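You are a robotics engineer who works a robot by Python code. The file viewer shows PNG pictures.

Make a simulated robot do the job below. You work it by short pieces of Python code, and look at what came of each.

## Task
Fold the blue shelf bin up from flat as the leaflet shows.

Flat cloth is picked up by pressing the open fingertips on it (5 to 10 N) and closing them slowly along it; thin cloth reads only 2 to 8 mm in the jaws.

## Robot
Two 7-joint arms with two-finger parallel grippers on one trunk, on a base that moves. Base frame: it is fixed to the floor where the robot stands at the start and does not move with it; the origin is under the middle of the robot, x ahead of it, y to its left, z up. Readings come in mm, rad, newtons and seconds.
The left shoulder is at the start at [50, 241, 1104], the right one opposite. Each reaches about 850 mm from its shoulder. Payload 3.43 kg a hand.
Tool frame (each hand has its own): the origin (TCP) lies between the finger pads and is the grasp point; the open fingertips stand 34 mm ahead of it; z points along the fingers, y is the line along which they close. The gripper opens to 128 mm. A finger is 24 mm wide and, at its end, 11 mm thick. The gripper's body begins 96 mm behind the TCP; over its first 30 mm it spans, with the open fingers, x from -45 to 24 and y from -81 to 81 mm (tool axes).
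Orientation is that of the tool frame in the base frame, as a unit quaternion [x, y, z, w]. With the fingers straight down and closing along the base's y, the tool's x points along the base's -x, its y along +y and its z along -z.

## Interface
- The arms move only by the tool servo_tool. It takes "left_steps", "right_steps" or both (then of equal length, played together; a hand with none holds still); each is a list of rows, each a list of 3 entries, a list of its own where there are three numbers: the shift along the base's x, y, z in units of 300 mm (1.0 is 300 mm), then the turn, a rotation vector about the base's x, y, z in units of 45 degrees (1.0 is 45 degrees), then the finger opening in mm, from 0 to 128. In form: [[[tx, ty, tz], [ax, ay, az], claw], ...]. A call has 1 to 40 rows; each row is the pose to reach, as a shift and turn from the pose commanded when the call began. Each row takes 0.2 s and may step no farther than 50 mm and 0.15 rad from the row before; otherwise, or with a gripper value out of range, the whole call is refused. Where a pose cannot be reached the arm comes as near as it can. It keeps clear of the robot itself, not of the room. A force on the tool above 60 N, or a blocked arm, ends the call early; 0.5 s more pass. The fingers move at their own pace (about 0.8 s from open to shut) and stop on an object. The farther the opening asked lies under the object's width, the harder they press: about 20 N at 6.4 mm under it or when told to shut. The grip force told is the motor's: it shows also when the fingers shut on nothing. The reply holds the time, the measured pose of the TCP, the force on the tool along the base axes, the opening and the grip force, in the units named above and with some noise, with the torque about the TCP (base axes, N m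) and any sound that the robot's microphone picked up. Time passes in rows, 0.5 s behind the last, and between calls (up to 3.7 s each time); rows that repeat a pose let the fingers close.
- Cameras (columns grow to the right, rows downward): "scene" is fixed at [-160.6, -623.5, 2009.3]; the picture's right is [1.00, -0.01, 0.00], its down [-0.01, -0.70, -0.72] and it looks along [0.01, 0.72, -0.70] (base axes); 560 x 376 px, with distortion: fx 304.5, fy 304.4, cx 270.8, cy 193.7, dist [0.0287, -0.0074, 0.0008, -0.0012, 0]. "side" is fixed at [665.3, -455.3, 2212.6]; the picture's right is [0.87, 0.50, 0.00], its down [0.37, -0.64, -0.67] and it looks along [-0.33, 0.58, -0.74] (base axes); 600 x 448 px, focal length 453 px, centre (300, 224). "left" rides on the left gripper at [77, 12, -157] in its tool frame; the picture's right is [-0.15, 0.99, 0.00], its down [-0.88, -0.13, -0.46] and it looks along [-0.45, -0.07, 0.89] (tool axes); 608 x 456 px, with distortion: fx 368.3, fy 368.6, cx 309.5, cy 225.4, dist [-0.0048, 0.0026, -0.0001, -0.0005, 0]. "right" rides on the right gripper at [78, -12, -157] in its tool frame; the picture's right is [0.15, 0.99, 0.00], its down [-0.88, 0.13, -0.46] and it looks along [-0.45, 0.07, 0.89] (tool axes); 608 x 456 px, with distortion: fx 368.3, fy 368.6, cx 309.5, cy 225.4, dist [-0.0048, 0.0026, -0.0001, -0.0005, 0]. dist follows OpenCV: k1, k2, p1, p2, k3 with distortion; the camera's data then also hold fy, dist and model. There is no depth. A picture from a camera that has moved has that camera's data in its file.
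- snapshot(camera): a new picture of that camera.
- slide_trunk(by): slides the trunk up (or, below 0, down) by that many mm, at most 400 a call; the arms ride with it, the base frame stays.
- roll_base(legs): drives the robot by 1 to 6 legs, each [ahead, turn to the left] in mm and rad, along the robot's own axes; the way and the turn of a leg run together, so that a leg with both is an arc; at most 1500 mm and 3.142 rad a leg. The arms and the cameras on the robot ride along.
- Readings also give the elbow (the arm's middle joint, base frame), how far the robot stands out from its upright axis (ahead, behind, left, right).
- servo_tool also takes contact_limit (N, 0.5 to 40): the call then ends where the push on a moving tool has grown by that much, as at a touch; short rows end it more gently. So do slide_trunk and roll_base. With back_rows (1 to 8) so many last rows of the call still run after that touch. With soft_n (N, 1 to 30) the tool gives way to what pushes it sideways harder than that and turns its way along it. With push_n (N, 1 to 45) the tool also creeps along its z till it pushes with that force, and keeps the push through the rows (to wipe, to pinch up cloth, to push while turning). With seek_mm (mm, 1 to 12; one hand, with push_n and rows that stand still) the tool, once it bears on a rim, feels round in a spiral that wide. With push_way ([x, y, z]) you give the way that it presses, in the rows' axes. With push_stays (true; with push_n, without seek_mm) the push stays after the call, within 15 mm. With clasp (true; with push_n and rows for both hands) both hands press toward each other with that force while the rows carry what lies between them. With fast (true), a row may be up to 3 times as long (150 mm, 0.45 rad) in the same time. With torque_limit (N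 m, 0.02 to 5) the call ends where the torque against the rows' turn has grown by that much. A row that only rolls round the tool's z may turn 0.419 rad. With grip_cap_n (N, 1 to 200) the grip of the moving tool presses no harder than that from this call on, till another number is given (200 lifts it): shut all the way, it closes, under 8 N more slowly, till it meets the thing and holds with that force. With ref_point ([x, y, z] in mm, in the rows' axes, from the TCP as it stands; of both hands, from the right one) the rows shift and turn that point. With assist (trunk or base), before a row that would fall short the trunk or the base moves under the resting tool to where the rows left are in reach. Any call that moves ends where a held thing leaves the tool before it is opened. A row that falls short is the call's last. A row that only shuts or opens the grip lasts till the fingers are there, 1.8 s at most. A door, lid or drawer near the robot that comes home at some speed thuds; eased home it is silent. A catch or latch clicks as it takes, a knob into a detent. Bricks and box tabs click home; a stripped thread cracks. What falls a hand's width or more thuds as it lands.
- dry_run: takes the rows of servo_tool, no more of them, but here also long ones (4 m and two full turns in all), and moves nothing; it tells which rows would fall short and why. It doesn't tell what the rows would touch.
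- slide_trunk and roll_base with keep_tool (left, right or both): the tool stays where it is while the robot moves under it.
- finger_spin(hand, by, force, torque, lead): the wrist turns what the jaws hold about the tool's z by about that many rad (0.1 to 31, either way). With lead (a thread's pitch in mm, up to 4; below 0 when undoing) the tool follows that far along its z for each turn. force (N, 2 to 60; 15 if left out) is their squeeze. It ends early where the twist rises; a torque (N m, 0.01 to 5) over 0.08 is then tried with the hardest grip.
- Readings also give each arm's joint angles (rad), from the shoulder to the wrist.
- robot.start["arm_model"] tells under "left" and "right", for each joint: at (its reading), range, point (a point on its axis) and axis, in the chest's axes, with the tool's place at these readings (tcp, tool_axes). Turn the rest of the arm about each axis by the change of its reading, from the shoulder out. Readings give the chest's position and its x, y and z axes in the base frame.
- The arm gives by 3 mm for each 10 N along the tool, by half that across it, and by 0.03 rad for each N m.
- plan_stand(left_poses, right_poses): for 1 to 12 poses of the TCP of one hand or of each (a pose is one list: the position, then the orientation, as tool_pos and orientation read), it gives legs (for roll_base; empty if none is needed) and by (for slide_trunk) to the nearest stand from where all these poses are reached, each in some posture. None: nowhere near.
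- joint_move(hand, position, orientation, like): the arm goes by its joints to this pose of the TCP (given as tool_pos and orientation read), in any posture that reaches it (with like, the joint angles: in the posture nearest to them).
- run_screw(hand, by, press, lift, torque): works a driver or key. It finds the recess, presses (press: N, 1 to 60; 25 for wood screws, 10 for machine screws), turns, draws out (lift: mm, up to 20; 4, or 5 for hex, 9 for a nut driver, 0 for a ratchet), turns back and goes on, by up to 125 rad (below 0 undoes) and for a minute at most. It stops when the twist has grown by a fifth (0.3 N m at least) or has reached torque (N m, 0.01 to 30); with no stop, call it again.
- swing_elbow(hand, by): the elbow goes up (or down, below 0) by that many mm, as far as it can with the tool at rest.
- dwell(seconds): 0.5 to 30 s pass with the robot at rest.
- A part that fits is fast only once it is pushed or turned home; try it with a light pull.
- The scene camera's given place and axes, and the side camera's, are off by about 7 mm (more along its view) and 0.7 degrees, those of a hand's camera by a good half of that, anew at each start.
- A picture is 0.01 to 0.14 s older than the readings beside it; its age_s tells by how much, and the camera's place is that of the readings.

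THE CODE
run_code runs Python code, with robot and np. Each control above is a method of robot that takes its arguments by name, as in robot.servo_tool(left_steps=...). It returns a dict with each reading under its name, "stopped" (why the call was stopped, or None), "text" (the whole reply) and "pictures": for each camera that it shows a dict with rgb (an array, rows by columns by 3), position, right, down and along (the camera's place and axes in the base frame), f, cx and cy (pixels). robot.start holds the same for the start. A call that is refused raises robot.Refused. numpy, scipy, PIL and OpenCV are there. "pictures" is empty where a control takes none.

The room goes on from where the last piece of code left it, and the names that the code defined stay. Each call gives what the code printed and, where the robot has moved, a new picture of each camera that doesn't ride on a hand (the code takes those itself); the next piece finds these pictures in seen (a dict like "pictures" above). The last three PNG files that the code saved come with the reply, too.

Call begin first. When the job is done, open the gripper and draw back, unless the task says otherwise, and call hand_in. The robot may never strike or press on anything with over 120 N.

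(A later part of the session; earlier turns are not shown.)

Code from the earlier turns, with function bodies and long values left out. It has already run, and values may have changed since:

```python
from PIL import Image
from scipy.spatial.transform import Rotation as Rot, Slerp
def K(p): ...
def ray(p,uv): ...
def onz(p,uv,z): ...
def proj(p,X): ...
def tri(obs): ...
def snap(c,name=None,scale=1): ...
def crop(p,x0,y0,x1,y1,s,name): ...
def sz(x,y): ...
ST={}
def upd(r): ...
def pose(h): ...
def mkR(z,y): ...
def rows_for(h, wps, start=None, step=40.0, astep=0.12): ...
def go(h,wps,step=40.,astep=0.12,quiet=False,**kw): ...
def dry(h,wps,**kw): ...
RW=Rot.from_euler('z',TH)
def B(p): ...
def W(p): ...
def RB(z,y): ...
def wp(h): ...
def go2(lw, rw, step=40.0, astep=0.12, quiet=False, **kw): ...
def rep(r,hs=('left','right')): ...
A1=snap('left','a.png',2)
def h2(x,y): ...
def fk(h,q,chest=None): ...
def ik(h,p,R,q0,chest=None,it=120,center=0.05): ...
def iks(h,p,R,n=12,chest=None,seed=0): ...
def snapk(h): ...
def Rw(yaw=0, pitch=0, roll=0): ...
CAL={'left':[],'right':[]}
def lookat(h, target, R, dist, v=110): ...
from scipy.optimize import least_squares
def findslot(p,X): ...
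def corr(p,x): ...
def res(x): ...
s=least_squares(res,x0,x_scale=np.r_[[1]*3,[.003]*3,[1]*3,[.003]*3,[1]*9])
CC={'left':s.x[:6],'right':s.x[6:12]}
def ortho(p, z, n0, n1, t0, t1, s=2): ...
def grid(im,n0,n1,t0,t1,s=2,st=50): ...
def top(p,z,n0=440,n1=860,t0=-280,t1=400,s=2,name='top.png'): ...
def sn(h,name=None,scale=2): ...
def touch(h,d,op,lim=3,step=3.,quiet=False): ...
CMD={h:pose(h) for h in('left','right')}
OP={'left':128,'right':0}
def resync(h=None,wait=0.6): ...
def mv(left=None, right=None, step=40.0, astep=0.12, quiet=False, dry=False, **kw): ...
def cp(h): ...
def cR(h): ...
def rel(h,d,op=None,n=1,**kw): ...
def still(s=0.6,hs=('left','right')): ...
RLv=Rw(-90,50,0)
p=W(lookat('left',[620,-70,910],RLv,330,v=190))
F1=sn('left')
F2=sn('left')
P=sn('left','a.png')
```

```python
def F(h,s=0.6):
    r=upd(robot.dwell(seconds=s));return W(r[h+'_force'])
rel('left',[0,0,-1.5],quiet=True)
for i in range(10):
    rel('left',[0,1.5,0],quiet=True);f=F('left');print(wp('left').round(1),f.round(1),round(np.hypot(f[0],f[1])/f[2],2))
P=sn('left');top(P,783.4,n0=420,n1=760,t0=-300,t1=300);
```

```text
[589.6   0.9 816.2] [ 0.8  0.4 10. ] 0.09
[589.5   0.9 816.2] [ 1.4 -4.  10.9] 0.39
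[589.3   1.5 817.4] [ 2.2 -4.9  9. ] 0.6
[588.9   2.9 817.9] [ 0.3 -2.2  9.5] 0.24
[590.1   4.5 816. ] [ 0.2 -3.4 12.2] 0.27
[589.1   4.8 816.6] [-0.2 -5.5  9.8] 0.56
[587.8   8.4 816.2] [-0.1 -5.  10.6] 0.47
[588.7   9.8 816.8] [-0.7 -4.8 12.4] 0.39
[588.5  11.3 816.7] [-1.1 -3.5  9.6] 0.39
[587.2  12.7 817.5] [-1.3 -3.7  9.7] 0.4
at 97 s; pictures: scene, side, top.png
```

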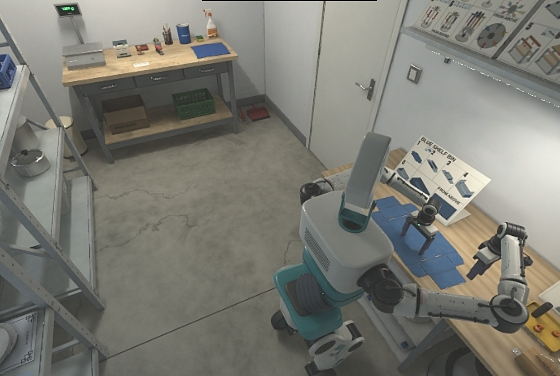

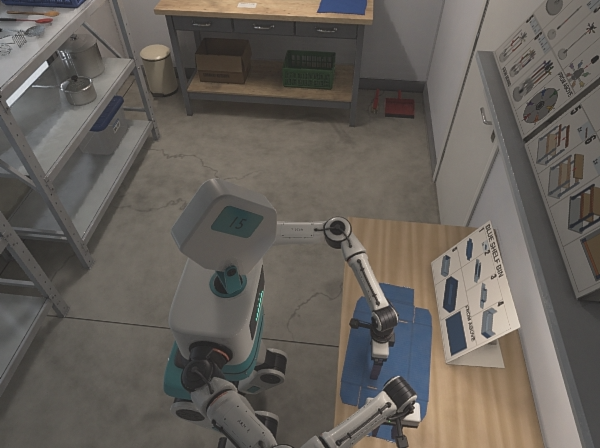

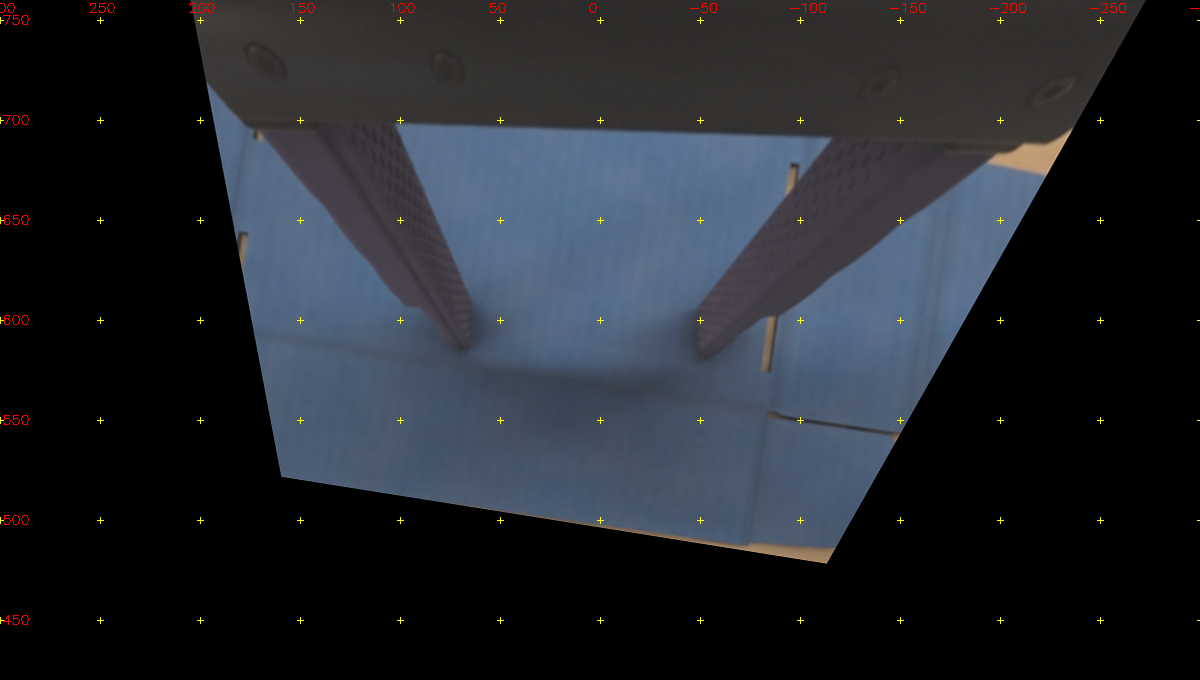

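```python
NOM={'left':dict(position=np.array([77,12,-157.])),'right':dict(position=np.array([78,-12,-157.]))}
for h in NOM:
    Ms=[];Ps=[]
    for p in CAL[h]:
        R=Rot.from_quat(p['q']);Ms.append(R.inv().as_matrix()@np.stack([p['right'],p['down'],p['along']],1));Ps.append(R.inv().apply(p['position']-p['tcp']))
    M=np.mean(Ms,0);print(h,np.mean(Ps,0),np.std(Ps,0))
    NOM[h].update(position=np.mean(Ps,0),right=M[:,0],down=M[:,1],along=M[:,2],f=368.3,fy=368.6,cx=309.5,cy=225.4,dist=A1['dist'])
FT=np.array([[12,-64.1,34],[-12,-64.1,34],[12,64.1,34],[-12,64.1,34]])
FO={'left':np.array([h2(379,388),h2(399,461),h2(847,327),h2(847,405)]),'right':np.array([h2(395,307),h2(395,386),h2(857,372),h2(836,445)])}
for h in NOM: print(h,proj(NOM[h],FT)-FO[h],proj(corr(NOM[h],CC[h]),FT)-FO[h])
def res2(x):
    r=list(res(x)/1.5)
    r+=list((proj(corr(NOM['left'],x[:6]),FT)-FO['left']).ravel()/1.)+list((proj(corr(NOM['right'],x[6:12]),FT)-FO['right']).ravel()/1.)
    r+=[(x[20]-782.5)/0.7]
    return np.array(r)
s2=least_squares(res2,s.x,x_scale=np.r_[[1]*3,[.003]*3,[1]*3,[.003]*3,[1]*9]);print(s2.x,np.sqrt(np.mean(res(s2.x)[:54]**2)),s2.fun[-17:])
print(res(s2.x)[:54].reshape(-1,2).round(1).T)
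rel('left',[0,0,40])
```

```text
left [  77.689   10.474 -156.818] [0.906 0.499 0.413]
right [  76.845  -12.118 -156.343] [0.653 0.446 0.609]
left [[ 4.445 -2.987]
 [ 6.262 -1.546]
 [ 3.674 -5.415]
 [ 3.802 -3.229]] [[  6.933  -7.323]
 [  8.796  -5.915]
 [  2.85  -12.578]
 [  3.603 -10.467]]
right [[-2.998  3.523]
 [-3.272  5.441]
 [-0.082  4.266]
 [-1.593  5.822]] [[ 0.751 -0.802]
 [ 0.348  1.265]
 [ 2.886 -0.731]
 [ 1.237  0.786]]
[  3.629   0.852   0.834   0.013  -0.005  -0.005  -3.995   1.408  -2.271  -0.007   0.013  -0.    600.025 -70.08  672.18  -79.897 631.622 194.707 708.161
 188.629 781.982] 1.773606815430405 [-0.26  -0.312  1.578  1.315 -0.617 -1.898 -0.186  0.485  0.535 -1.291 -0.122  0.504  0.625 -0.279 -1.046  0.849 -0.74 ]
[[-1.7 -2.2  0.8  1.5 -0.5  1.2  0.6 -1.  -0.8 -0.3  1.3  1.7  0.3  0.6  0.4 -1.5 -1.2 -1.1  1.  -0.8 -0.6  1.   3.7 -2.4 -2.2 -0.8  1.9]
 [ 3.6 -6.2  2.5  2.7 -4.3  2.6  0.4  1.1 -1.2  1.9  0.2 -0.6 -2.2  1.6 -0.9  1.8 -0.8  0.3  0.5  0.5 -1.4 -0.7  0.3  0.6 -0.7 -0.3  0.3]]
t=98.1 stopped=None
 left: p=[591.7  17.4 852. ] z=[-0.  0. -1.] y=[0. 1. 0.] F=[0.7 0.3 0. ] T=[-0.02  0.01  0.01] op=110.0 g=0.2
at 98 s; pictures: scene, side
```

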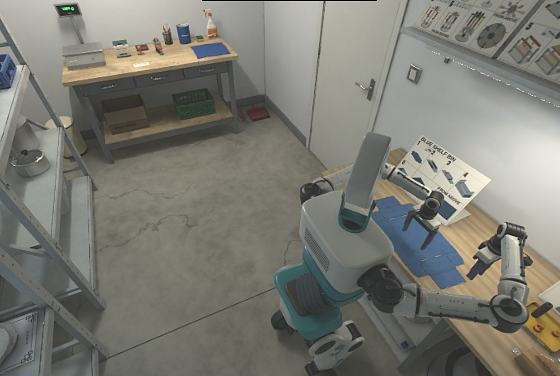

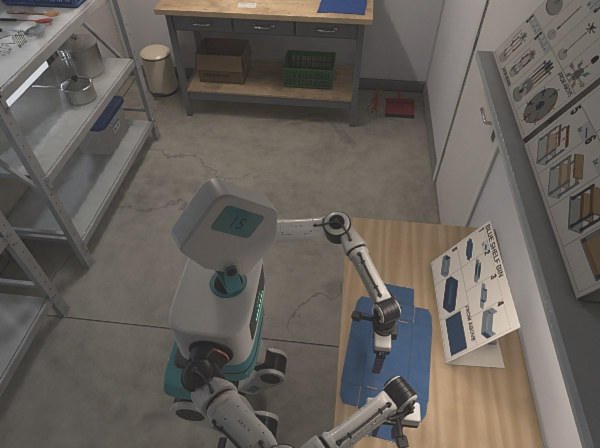

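```python
CC={'left':s2.x[:6],'right':s2.x[6:12]}
mv(left=[([640,130,1020],Rw(0),128)],quiet=True);still()
P=sn('left');top(P,783.4,n0=420,n1=860,t0=-300,t1=400);
```

```text
t=100.4 stopped=None
 left: p=[ 640.3  131.7 1022.2] z=[ 0.  0. -1.] y=[-0.  1.  0.] F=[-0.9  0.1  0.6] T=[-0.01 -0.01 -0.01] op=127.9 g=0.1
 right: p=[ 601.5 -261.7  950.3] z=[-0.   -0.01 -1.  ] y=[-1. -0.  0.] F=[-0.4 -0.6 -1. ] T=[ 0.   -0.02  0.  ] op=39.6 g=0.1
at 100 s; pictures: scene, side, top.png
```

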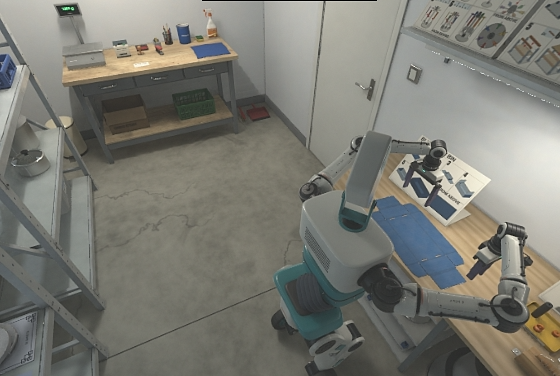

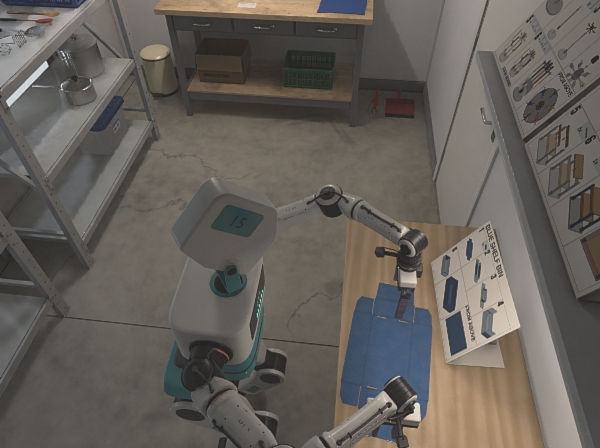

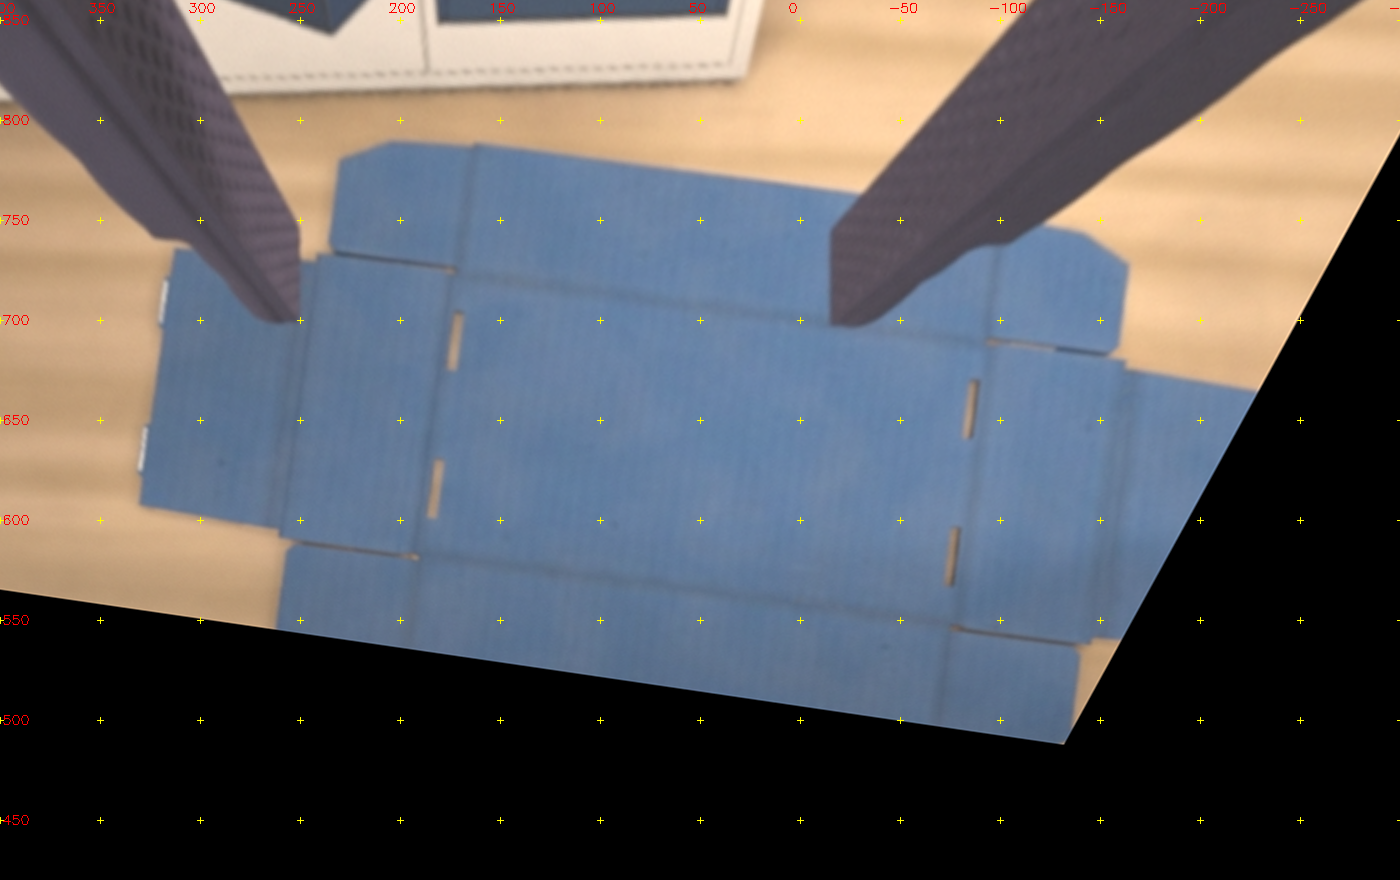

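```python
mv(left=[([788,45,900],Rw(-7.3),126),([788,45,824],Rw(-7.3),126,4)],quiet=True);still(hs=('left',))
P=sn('left','a.png')
```

```text
t=101.9 stopped=None
 left: p=[711.8  89.6 962. ] z=[-0. -0. -1.] y=[ 0.06  1.   -0.  ] F=[-1.  -1.  -0.1] T=[ 0.02 -0.02  0.01] op=127.9 g=0.0
  | left hand out of reach, approached as far as the arm can: row 4 (row 4: the arm is stretched; short by 37.0 mm and 0.017 rad)
t=102.5 stopped=None
 left: p=[711.9  89.7 962.3] z=[-0. -0. -1.] y=[ 0.06  1.   -0.  ] F=[0.9 0.3 0.2] T=[ 0.01 -0.02 -0.01] op=127.9 g=0.0
at 103 s; pictures: scene, side, a.png
```

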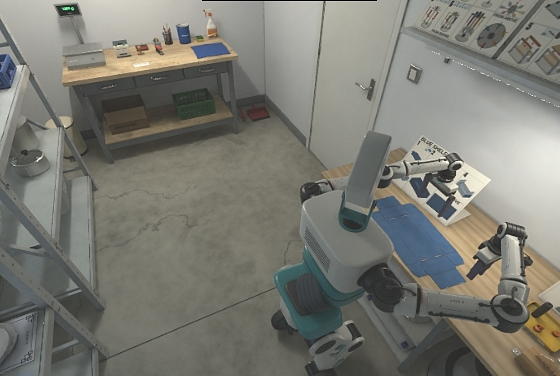

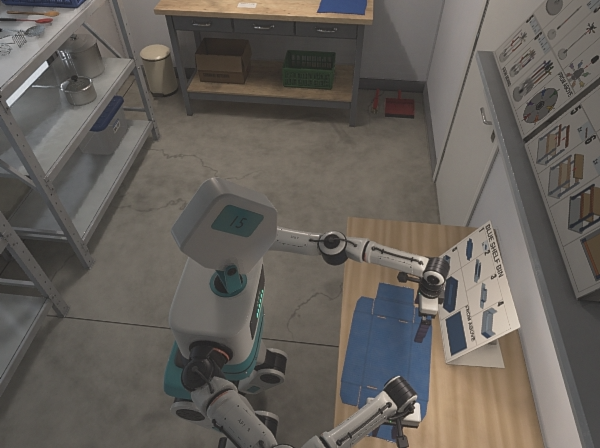

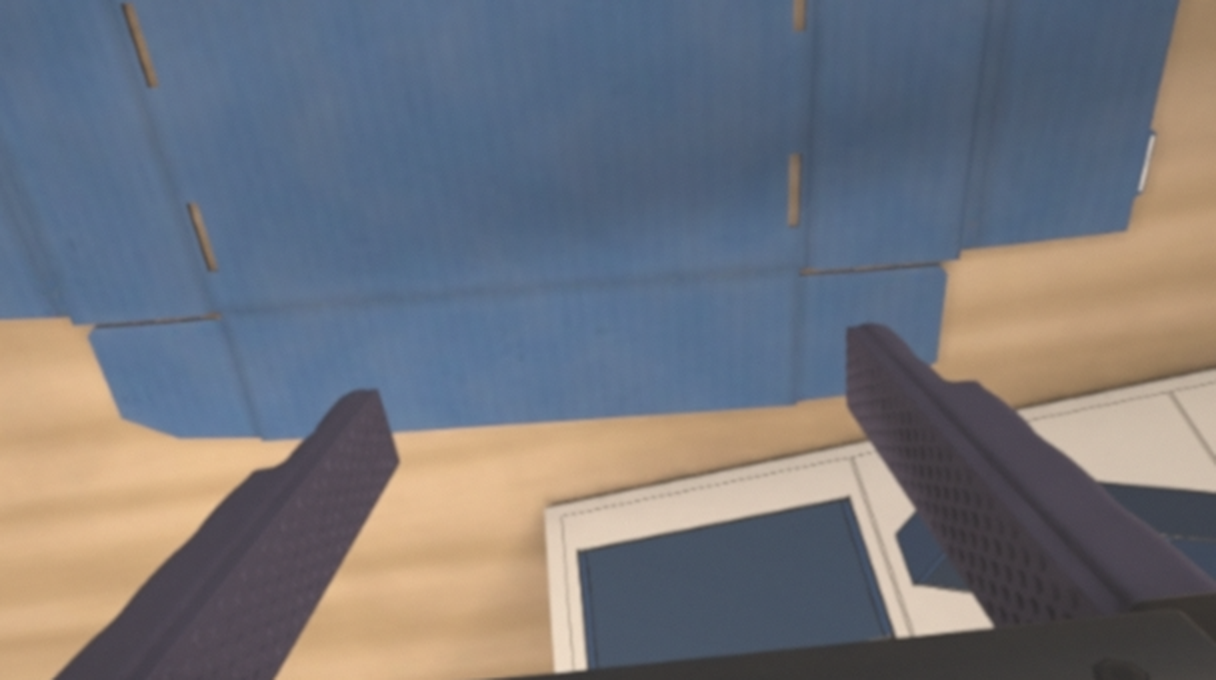

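```python
mv(left=[([620,120,960],Rw(-7.3),126)],right=[([540,-260,950],Rw(90),40)],quiet=True)
r=upd(robot.roll_base(legs=[[75,0]]));rep(r);print(ST['robot x, y, heading'],W(ST['chest position']));resync()
mv(left=[([760,60,900],Rw(-7.3),126),([788,45,850],Rw(-7.3),126),([788,45,824],Rw(-7.3),126,4)],dry=True)
P=sn('left');top(P,783.4,n0=420,n1=860,t0=-300,t1=400);
```

```text
t=105.2 stopped=None
 left: p=[692.6 120.1 958.1] z=[ 0.  0. -1.] y=[0.12 0.99 0.  ] F=[ 0.3 -0.3 -0.8] T=[-0.01  0.01 -0.03] op=127.9 g=0.0
 right: p=[ 614.1 -260.5  948.4] z=[-0. -0. -1.] y=[-1. -0.  0.] F=[-0.3 -0.5  0.9] T=[-0.02  0.02 -0.03] op=39.6 g=0.1
[138.5, 57.5, 0.415] [ 151.422   -0.822 1101.2  ]
left hand would fall short: row 5, 6, 7, 8, 9 (row 5: the arm is stretched; short by 13.0 mm and 0.0 rad; no clear posture reaches the last pose from here; it does with the base 100.0 mm ahead and 0.0 to the left; it does with the tool turned by [0.07, -0.244, 0.0] rad about the base axes; with assist the robot looks for a place from which the rows are in reach)
at 106 s; pictures: scene, side, top.png
```

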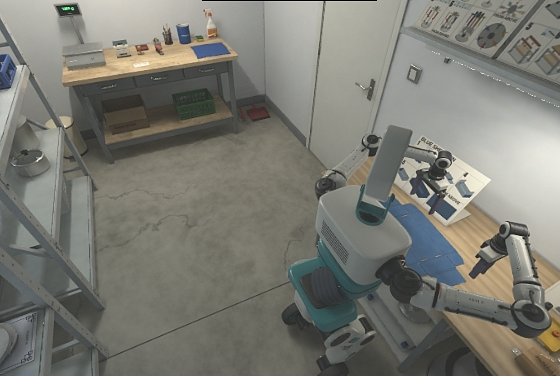

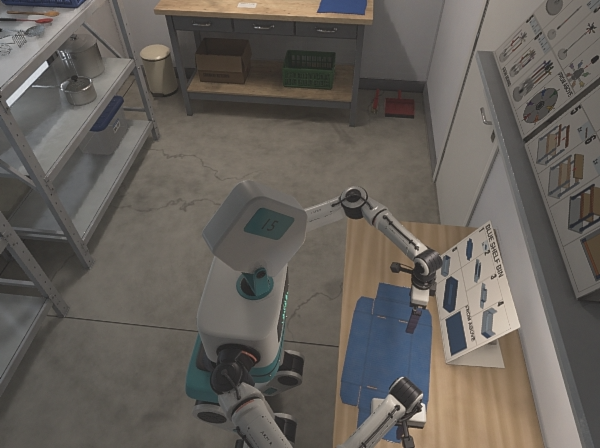

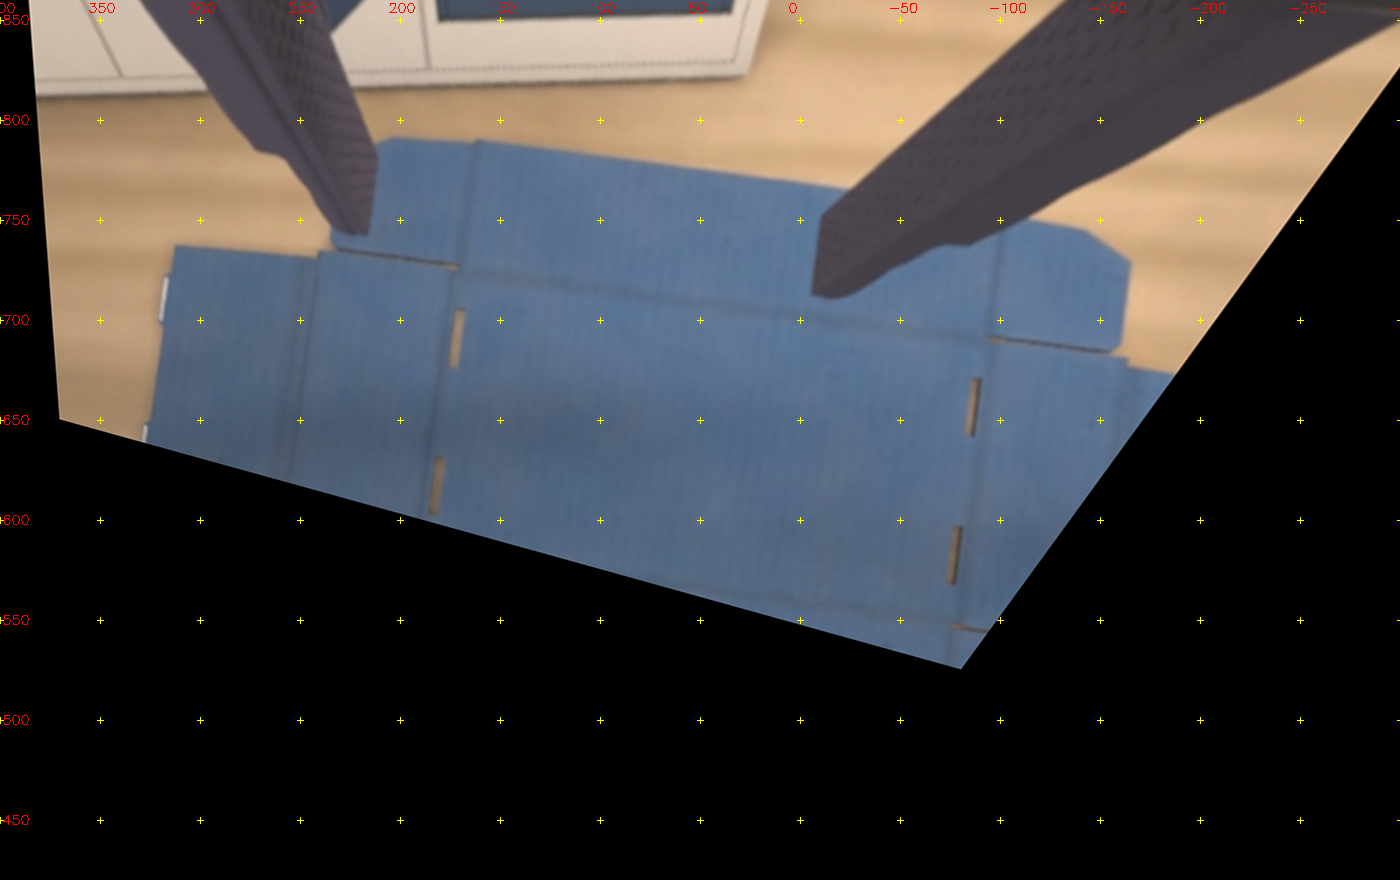

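```python
def at(X,R,tp):
    # TCP position (W) so that tool point tp lies at X (W)
    return np.array(X,float)-W(R.apply(np.array(tp,float)))
def tip(h,tp):
    p,R=pose(h);return W(p+R.apply(np.array(tp,float)))
R=Rw(-7.3,12);tp=[12,0,34]
w=[(at([779,45,850],R,tp),R,126),(at([779,45,789],R,tp),R,126,4)]
r=mv(left=w,dry=True)
if 'every row' in r['text']:
    mv(left=w);rel('left',[0,0,-14],step=2,contact_limit=3);still(hs=('left',));print(tip('left',tp))
    P=sn('left','a.png')
```

```text
every row is in reach
t=107.7 stopped=None
 left: p=[782.6  44.5 824.7] z=[ 0.21 -0.02 -0.98] y=[0.13 0.99 0.01] F=[0.3 0.6 0.2] T=[-0.01 -0.01 -0.01] op=127.9 g=0.0
t=109.6 stopped=stopped in row 7 (left hand): the force on the tool changed by as much as was asked; the commanded pose now lies on the row's line, as far along as the tool got
 left: p=[783.9  44.7 816.8] z=[ 0.21 -0.02 -0.98] y=[0.13 0.99 0.  ] F=[-1.  -0.8  1. ] T=[-0.02  0.03 -0.05] op=127.9 g=0.0
  | stopped in row 7 (left hand): the force on the tool changed by as much as was asked; the commanded pose now lies on the row's line, as far along as the tool got
t=110.2 stopped=None
 left: p=[781.2  43.2 814.9] z=[ 0.21 -0.02 -0.98] y=[0.13 0.99 0.  ] F=[-0.8  0.7  0.8] T=[-0.01  0.02  0.  ] op=127.9 g=0.1
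[776.742  43.892 779.131]
at 110 s; pictures: scene, side, a.png
```

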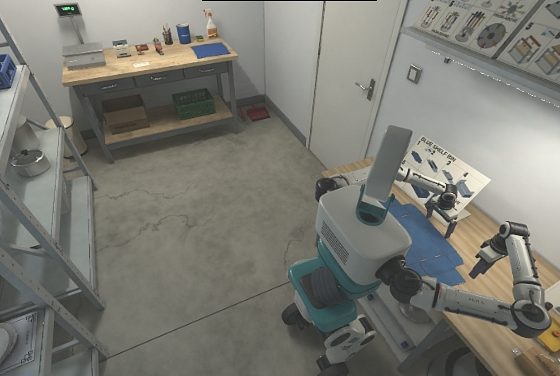

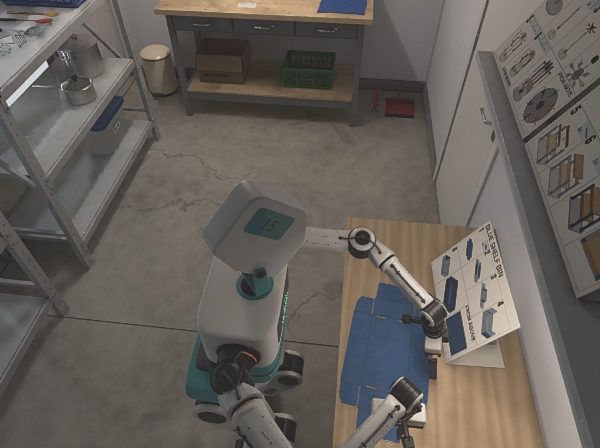

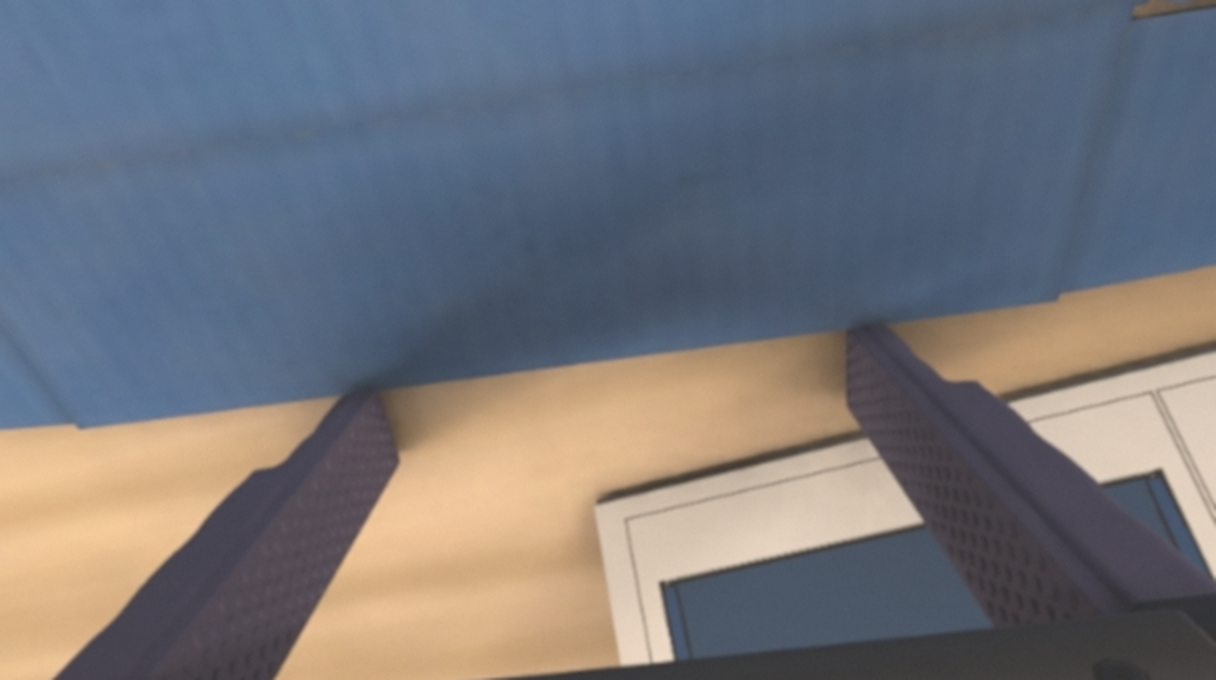

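```python
z0=779.3
w=[(at([765,45,z0],Rw(-5.5,12),tp),Rw(-5.5,12),128,4),(at([757,75,z0],Rw(-3.5,12),tp),Rw(-3.5,12),128,6),(at([727,75,z0],Rw(0,12),tp),Rw(0,12),128,10)]
mv(left=w);still(hs=('left',));print(tip('left',tp))
P=sn('left','a.png')
mv(left=[(cp('left')+[3,0,20],Rw(0,12),128),([610,60,1000],Rw(0,0),128)],quiet=True);still(hs=('left',))
P=sn('left');top(P,783.4,n0=420,n1=860,t0=-300,t1=400);
```

```text
t=114.5 stopped=None
 left: p=[732.9  74.2 816.1] z=[ 0.21 -0.   -0.98] y=[ 0.01  1.   -0.  ] F=[ 3.8 -1.1  5.8] T=[ 0.28 -0.12 -0.22] op=127.8 g=0.0
t=115.1 stopped=None
 left: p=[732.5  74.2 816.1] z=[ 0.21 -0.   -0.98] y=[ 0.  1. -0.] F=[3.3 0.1 6.7] T=[ 0.17 -0.12 -0.08] op=127.8 g=0.0
[727.855  74.134 780.342]
t=117.6 stopped=None
 left: p=[608.   60.  997.6] z=[-0.01 -0.01 -1.  ] y=[ 0.    1.   -0.01] F=[ 0.3  0.4 -0.8] T=[-0.01  0.   -0.04] op=127.9 g=0.0
at 118 s; pictures: scene, side, a.png, top.png
```

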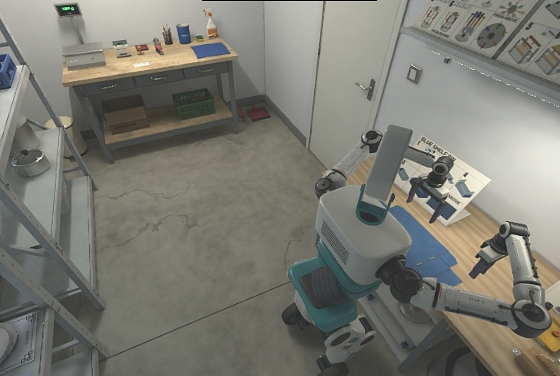

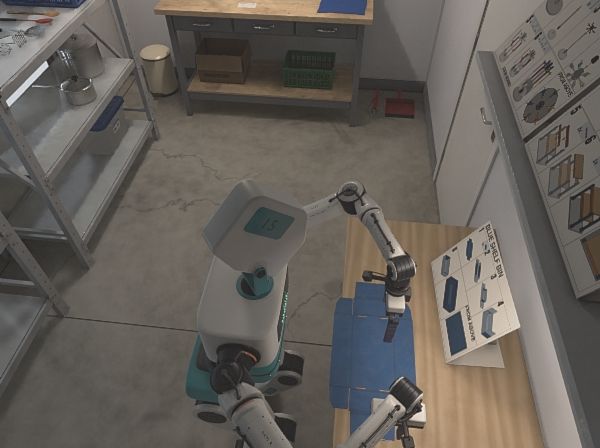

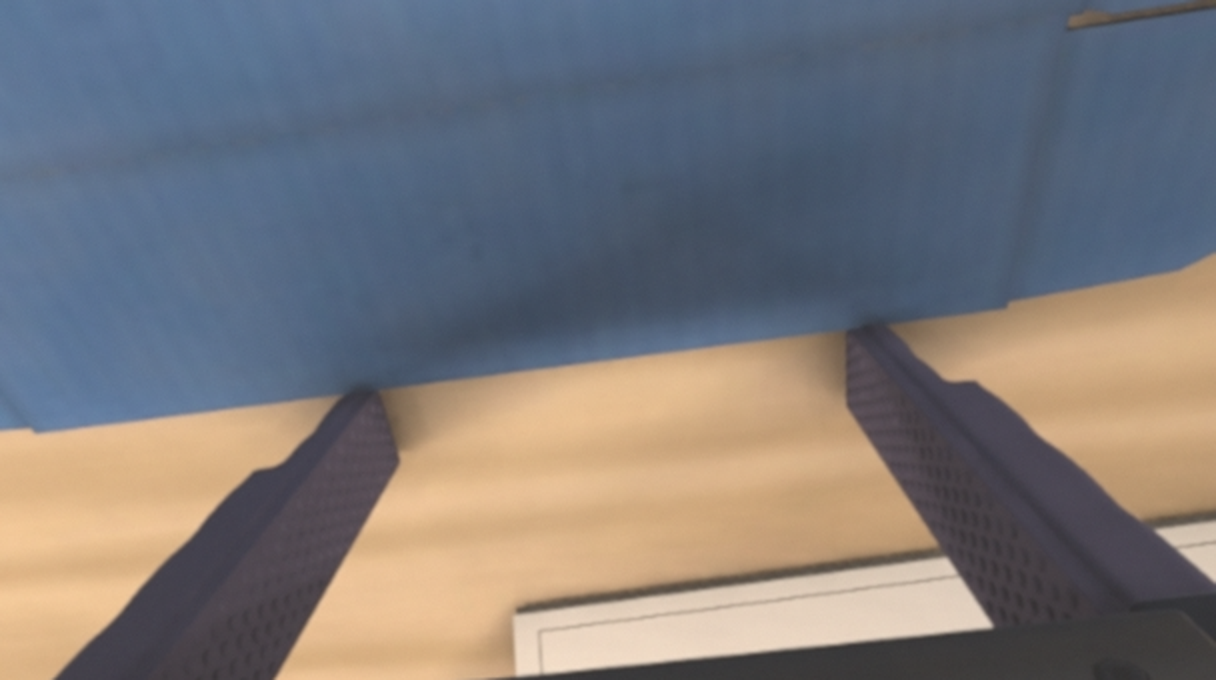

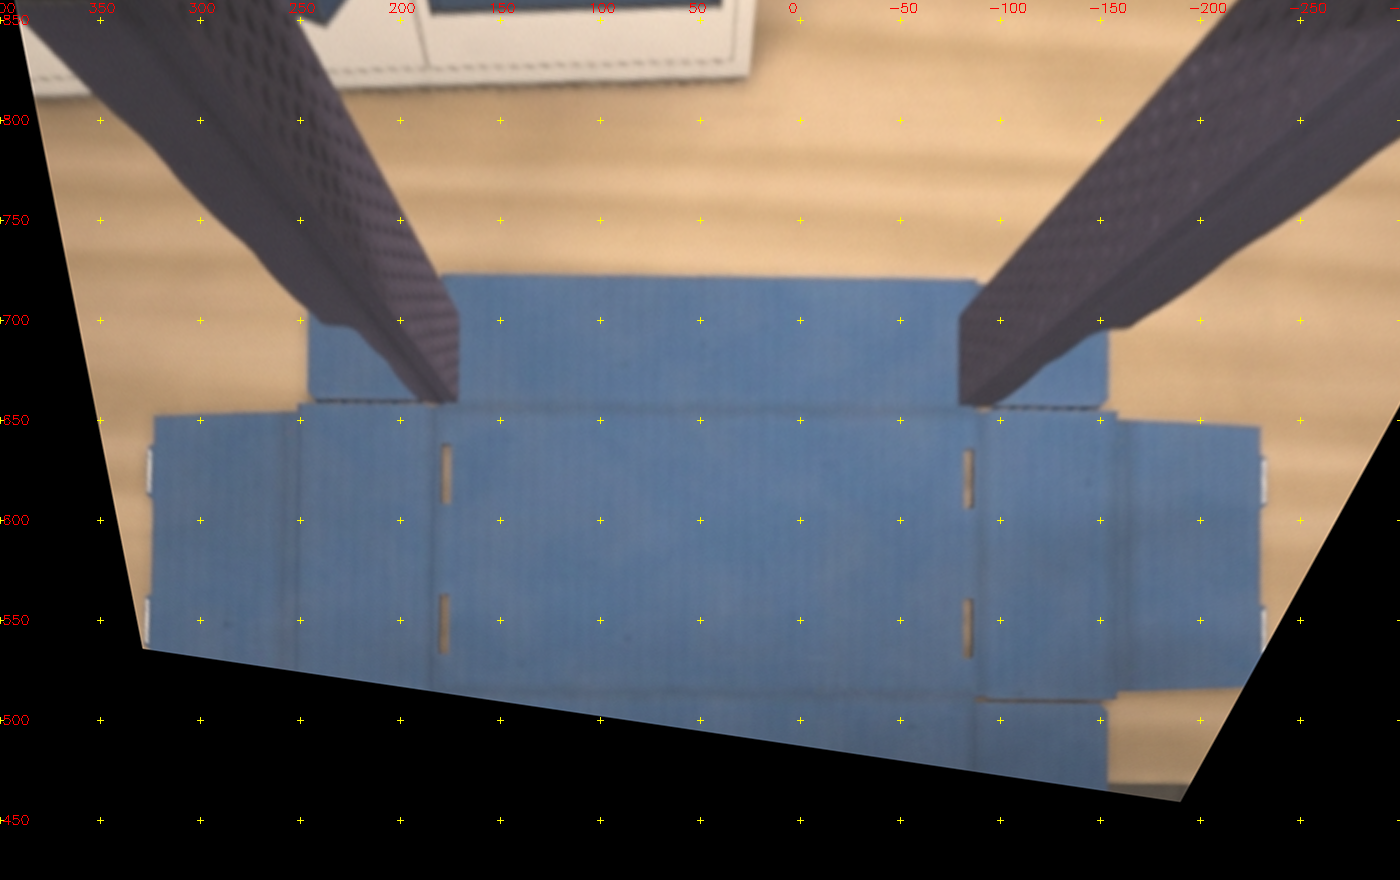

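```python
def Rt(yaw,tn=0,tt=0):
    # yaw about z, then fingers tipped toward +n by tn and toward +t by tt (degrees)
    return RW*Rot.from_euler('x',tt,degrees=True)*Rot.from_euler('y',-tn,degrees=True)*Rot.from_euler('z',yaw,degrees=True)*mkR([0,0,-1],[0,1,0])
RH=Rt(-90,0,-38);tpH=[12,0,34]
print((RW.inv()*RH).as_matrix())
w=[(at([600,80,900],RH,tpH),RH,50),(at([600,80,795],RH,tpH),RH,50,4)]
r=mv(left=w,dry=True)
if 'every row' in r['text']:
    mv(left=w);rel('left',[0,0,-16],step=2,contact_limit=3);still(hs=('left',));print(tip('left',tpH),ST['left_joint angles'],W(ST['left_elbow']))
RF=Rt(90,12,0);tpF=[0,45,34]
mv(right=[(at([440,-100,860],RF,tpF),RF,90),(at([440,20,830],RF,tpF),RF,90),(at([440,20,774],RF,tpF),RF,90),(at([515,20,840],RF,tpF),RF,90),(at([560,20,820],RF,tpF),RF,90)],dry=True)
```

```text
[[-0.     1.    -0.   ]
 [ 0.788 -0.    -0.616]
 [-0.616 -0.    -0.788]]
every row is in reach
t=121.5 stopped=None
 left: p=[598.2  90.7 825.7] z=[-0.   -0.61 -0.79] y=[ 1. -0. -0.] F=[ 0.3  0.4 -0.1] T=[0.02 0.01 0.  ] op=50.3 g=0.2
t=123.3 stopped=stopped in row 7 (left hand): the force on the tool changed by as much as was asked; the commanded pose now lies on the row's line, as far along as the tool got
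 left: p=[598.4  90.  818. ] z=[-0.   -0.61 -0.79] y=[ 1. -0. -0.] F=[-0.9 -0.1 -0.2] T=[-0.04 -0.01 -0.03] op=50.3 g=0.0
  | stopped in row 7 (left hand): the force on the tool changed by as much as was asked; the commanded pose now lies on the row's line, as far along as the tool got
t=123.9 stopped=None
 left: p=[598.9  92.5 817.2] z=[-0.   -0.61 -0.79] y=[ 1. -0. -0.] F=[0.4 0.2 0.1] T=[ 0.04 -0.02  0.  ] op=50.3 g=0.0
[598.807  81.153 782.967] [1.347, 0.876, -1.583, 1.806, 1.857, -0.922, -0.815] [ 410.246  464.851 1052.9  ]
every row is in reach
at 124 s; pictures: scene, side
```

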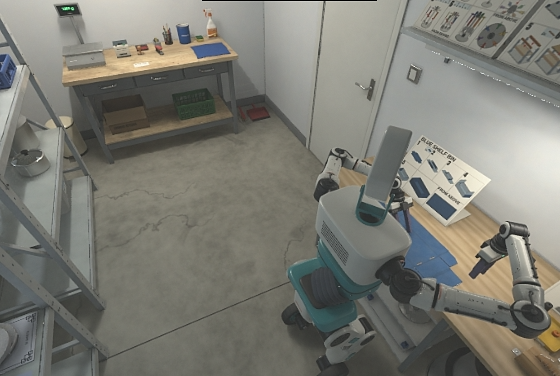

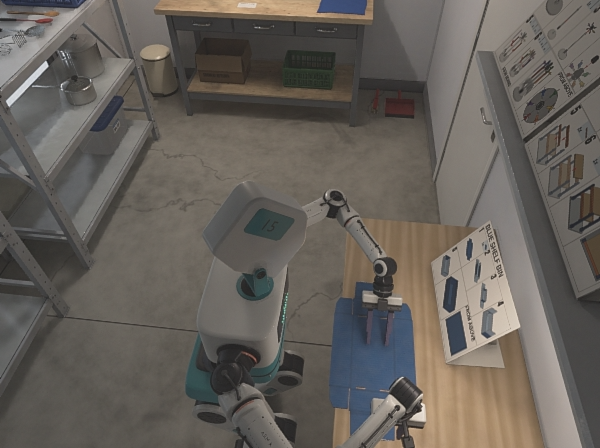

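```python
def hold(h,N=15,rows=8,way=(0,0,-1)):
    r=upd(robot.servo_tool(**{h+'_steps':[[[0,0,0],[0,0,0],OP[h]]]*rows},push_n=N,push_way=B(way).tolist(),push_stays=True));CMD[h]=pose(h);rep(r,(h,));return r
hold('left')
mv(right=[(at([440,-100,860],RF,tpF),RF,90),(at([440,20,830],RF,tpF),RF,90),(at([440,20,774],RF,tpF),RF,90,4)]);still()
print(tip('right',tpF))
def both(name='a.png',flip=True):
    a=sn('left');b=sn('right')
    f=(lambda x:x[:340][::-1,::-1]) if flip else (lambda x:x[:340])
    Image.fromarray(np.hstack([f(a['rgb']),f(b['rgb'])])).resize((1824,510),Image.LANCZOS).save(name);return a,b
PL,PR=both()
```

```text
t=125.7 stopped=None
 left: p=[599.   92.8 816.7] z=[-0.   -0.62 -0.78] y=[ 1. -0.  0.] F=[-2.3  3.3 15.1] T=[-0.04  0.11 -0.06] op=50.2 g=0.1
t=129.4 stopped=None
 right: p=[476.7  20.7 816.5] z=[ 0.21  0.   -0.98] y=[-0.98 -0.   -0.21] F=[ 0.3  0.1 -0.2] T=[ 0.02 -0.01 -0.01] op=90.3 g=0.1
t=130.0 stopped=None
 left: p=[599.   92.7 816.7] z=[-0.   -0.62 -0.78] y=[ 1. -0.  0.] F=[-3.3  2.7 15.7] T=[-0.05  0.12 -0.01] op=50.2 g=0.1
 right: p=[476.8  20.7 816.7] z=[ 0.21  0.   -0.98] y=[-0.98 -0.   -0.21] F=[-0.5  0.3 -0.7] T=[-0.   -0.01  0.02] op=90.3 g=0.0
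[439.978  20.574 773.999]
at 130 s; pictures: scene, side, a.png
```

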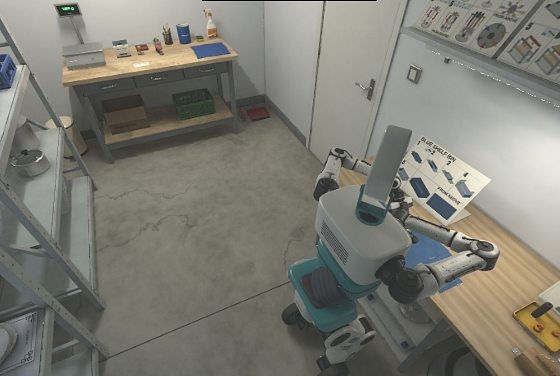

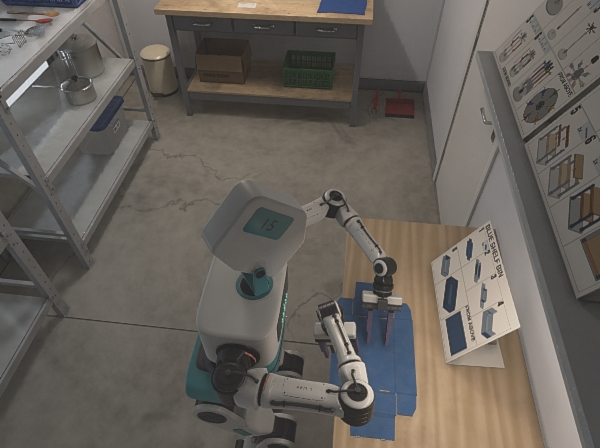

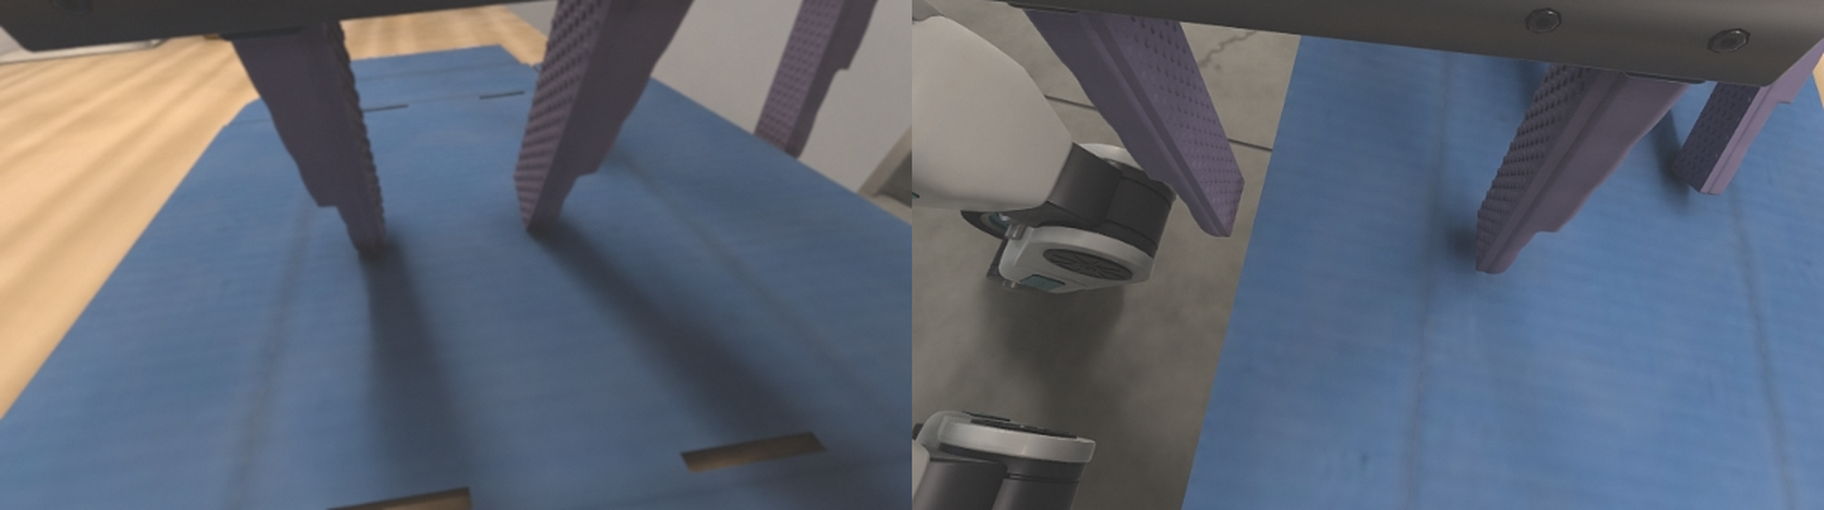

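```python
rel('right',[14,0,0],step=2,contact_limit=2.5);still();print(tip('right',tpF))
def pushmove(h,ds,N,way,op=None):
    rows=[[(B(d)/300).tolist(),[0,0,0],OP[h] if op is None else op] for d in ds]
    r=upd(robot.servo_tool(**{h+'_steps':rows},push_n=N,push_way=B(np.array(way,float)/np.linalg.norm(way)).tolist()));CMD[h]=pose(h);rep(r,(h,));return r
pushmove('right',[[0,0,0]]*5+[[0.1*i,0,1.5*i] for i in range(1,11)],5,[1,0,0]);still();print(tip('right',tpF))
PL,PR=both()
```

```text
t=131.8 stopped=stopped in row 6 (right hand): the force on the tool changed by as much as was asked; the commanded pose now lies on the row's line, as far along as the tool got
 right: p=[485.7  20.4 816.6] z=[ 0.21  0.   -0.98] y=[-0.98 -0.   -0.21] F=[0.2 0.1 0.2] T=[ 0.03 -0.    0.  ] op=90.3 g=0.1
  | stopped in row 6 (right hand): the force on the tool changed by as much as was asked; the commanded pose now lies on the row's line, as far along as the tool got
t=132.4 stopped=None
 left: p=[599.5  92.6 816.7] z=[ 0.   -0.62 -0.79] y=[1. 0. 0.] F=[-1.8  3.6 14.1] T=[-0.04  0.14 -0.04] op=50.2 g=0.1
 right: p=[485.6  20.5 816.6] z=[ 0.21  0.   -0.98] y=[-0.98 -0.   -0.21] F=[-0.5 -0.3  0.1] T=[-0.01 -0.03 -0.01] op=90.3 g=0.0
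[448.721  20.328 773.899]
t=135.7 stopped=None
 right: p=[490.1  19.4 830.1] z=[ 0.2   0.   -0.98] y=[-0.98 -0.01 -0.2 ] F=[-5.2 -0.7 -2.3] T=[0.   0.03 0.06] op=91.5 g=2.6
t=136.3 stopped=None
 left: p=[600.2  91.6 817.9] z=[ 0.   -0.62 -0.79] y=[1. 0. 0.] F=[ 0.9  2.3 14.1] T=[-0.11  0.1   0.04] op=50.2 g=0.1
 right: p=[490.2  19.4 830.1] z=[ 0.2   0.   -0.98] y=[-0.98 -0.01 -0.2 ] F=[-5.4 -1.8 -2.7] T=[-0.06  0.04  0.05] op=91.5 g=2.3
[453.007  19.102 787.729]
at 136 s; pictures: scene, side, a.png
```

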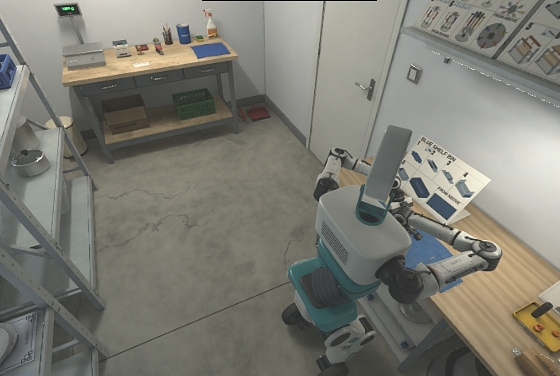

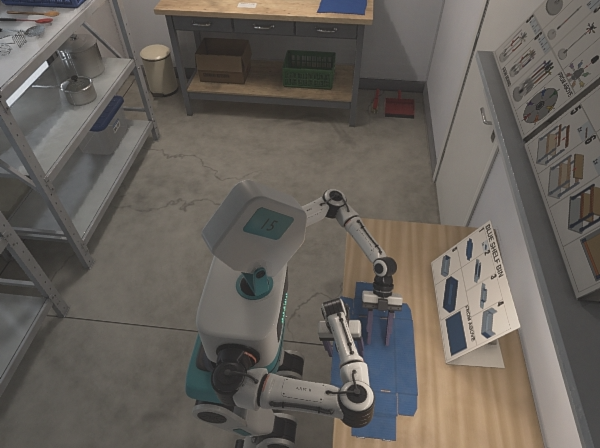

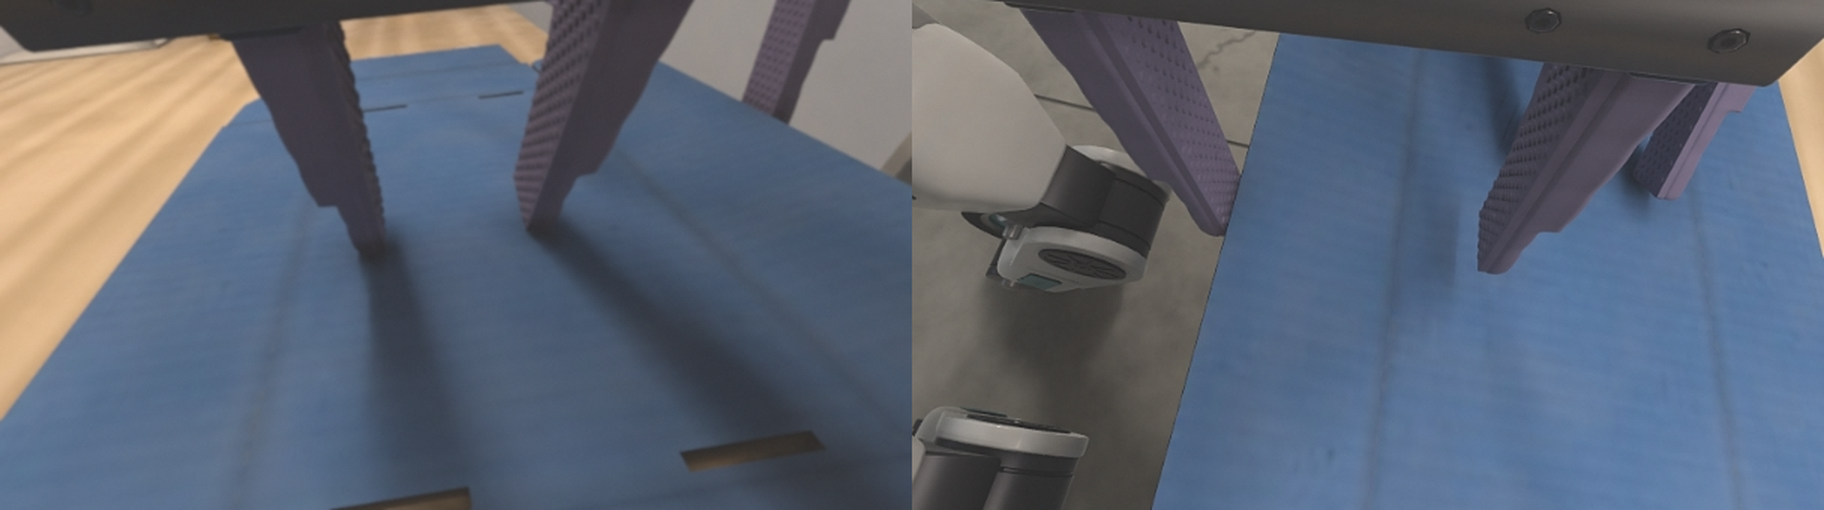

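```python
p0=tip('right',tpF);print(p0)
def arc(th,th0=12,r=67): return np.array([r*(np.cos(np.radians(th0))-np.cos(np.radians(th))),0,r*(np.sin(np.radians(th))-np.sin(np.radians(th0)))])
base=cp('right')+[0.8,0,0]
for ths,ex in(([15,18,21,24],0.7),([28,32,36],2),([40,45,50],4)):
    mv(right=[(base+arc(th)+[ex*(i+1)/len(ths),0,0],cR('right'),90,2) for i,th in enumerate(ths)],quiet=True);base=base+[ex,0,0]
    f=F('right');print(ths[-1],tip('right',tpF).round(1),f.round(1),W(ST['left_force']).round(1),wp('left').round(1))
PL,PR=both()
```

```text
[453.007  19.102 787.729]
24 [457.2  19.1 800.1] [-5.3 -0.4 -3.6] [ 1.6  0.6 14. ] [602.5  92.6 816.5]
36 [465.   17.1 813.8] [-7.  -1.1 -0.5] [ 3.9  0.8 14.4] [602.8  91.9 815.6]
50 [480.1  18.3 828.9] [-7.3 -0.8  1.6] [ 4.5  0.3 15. ] [602.9  91.8 815.6]
at 143 s; pictures: scene, side, a.png
```

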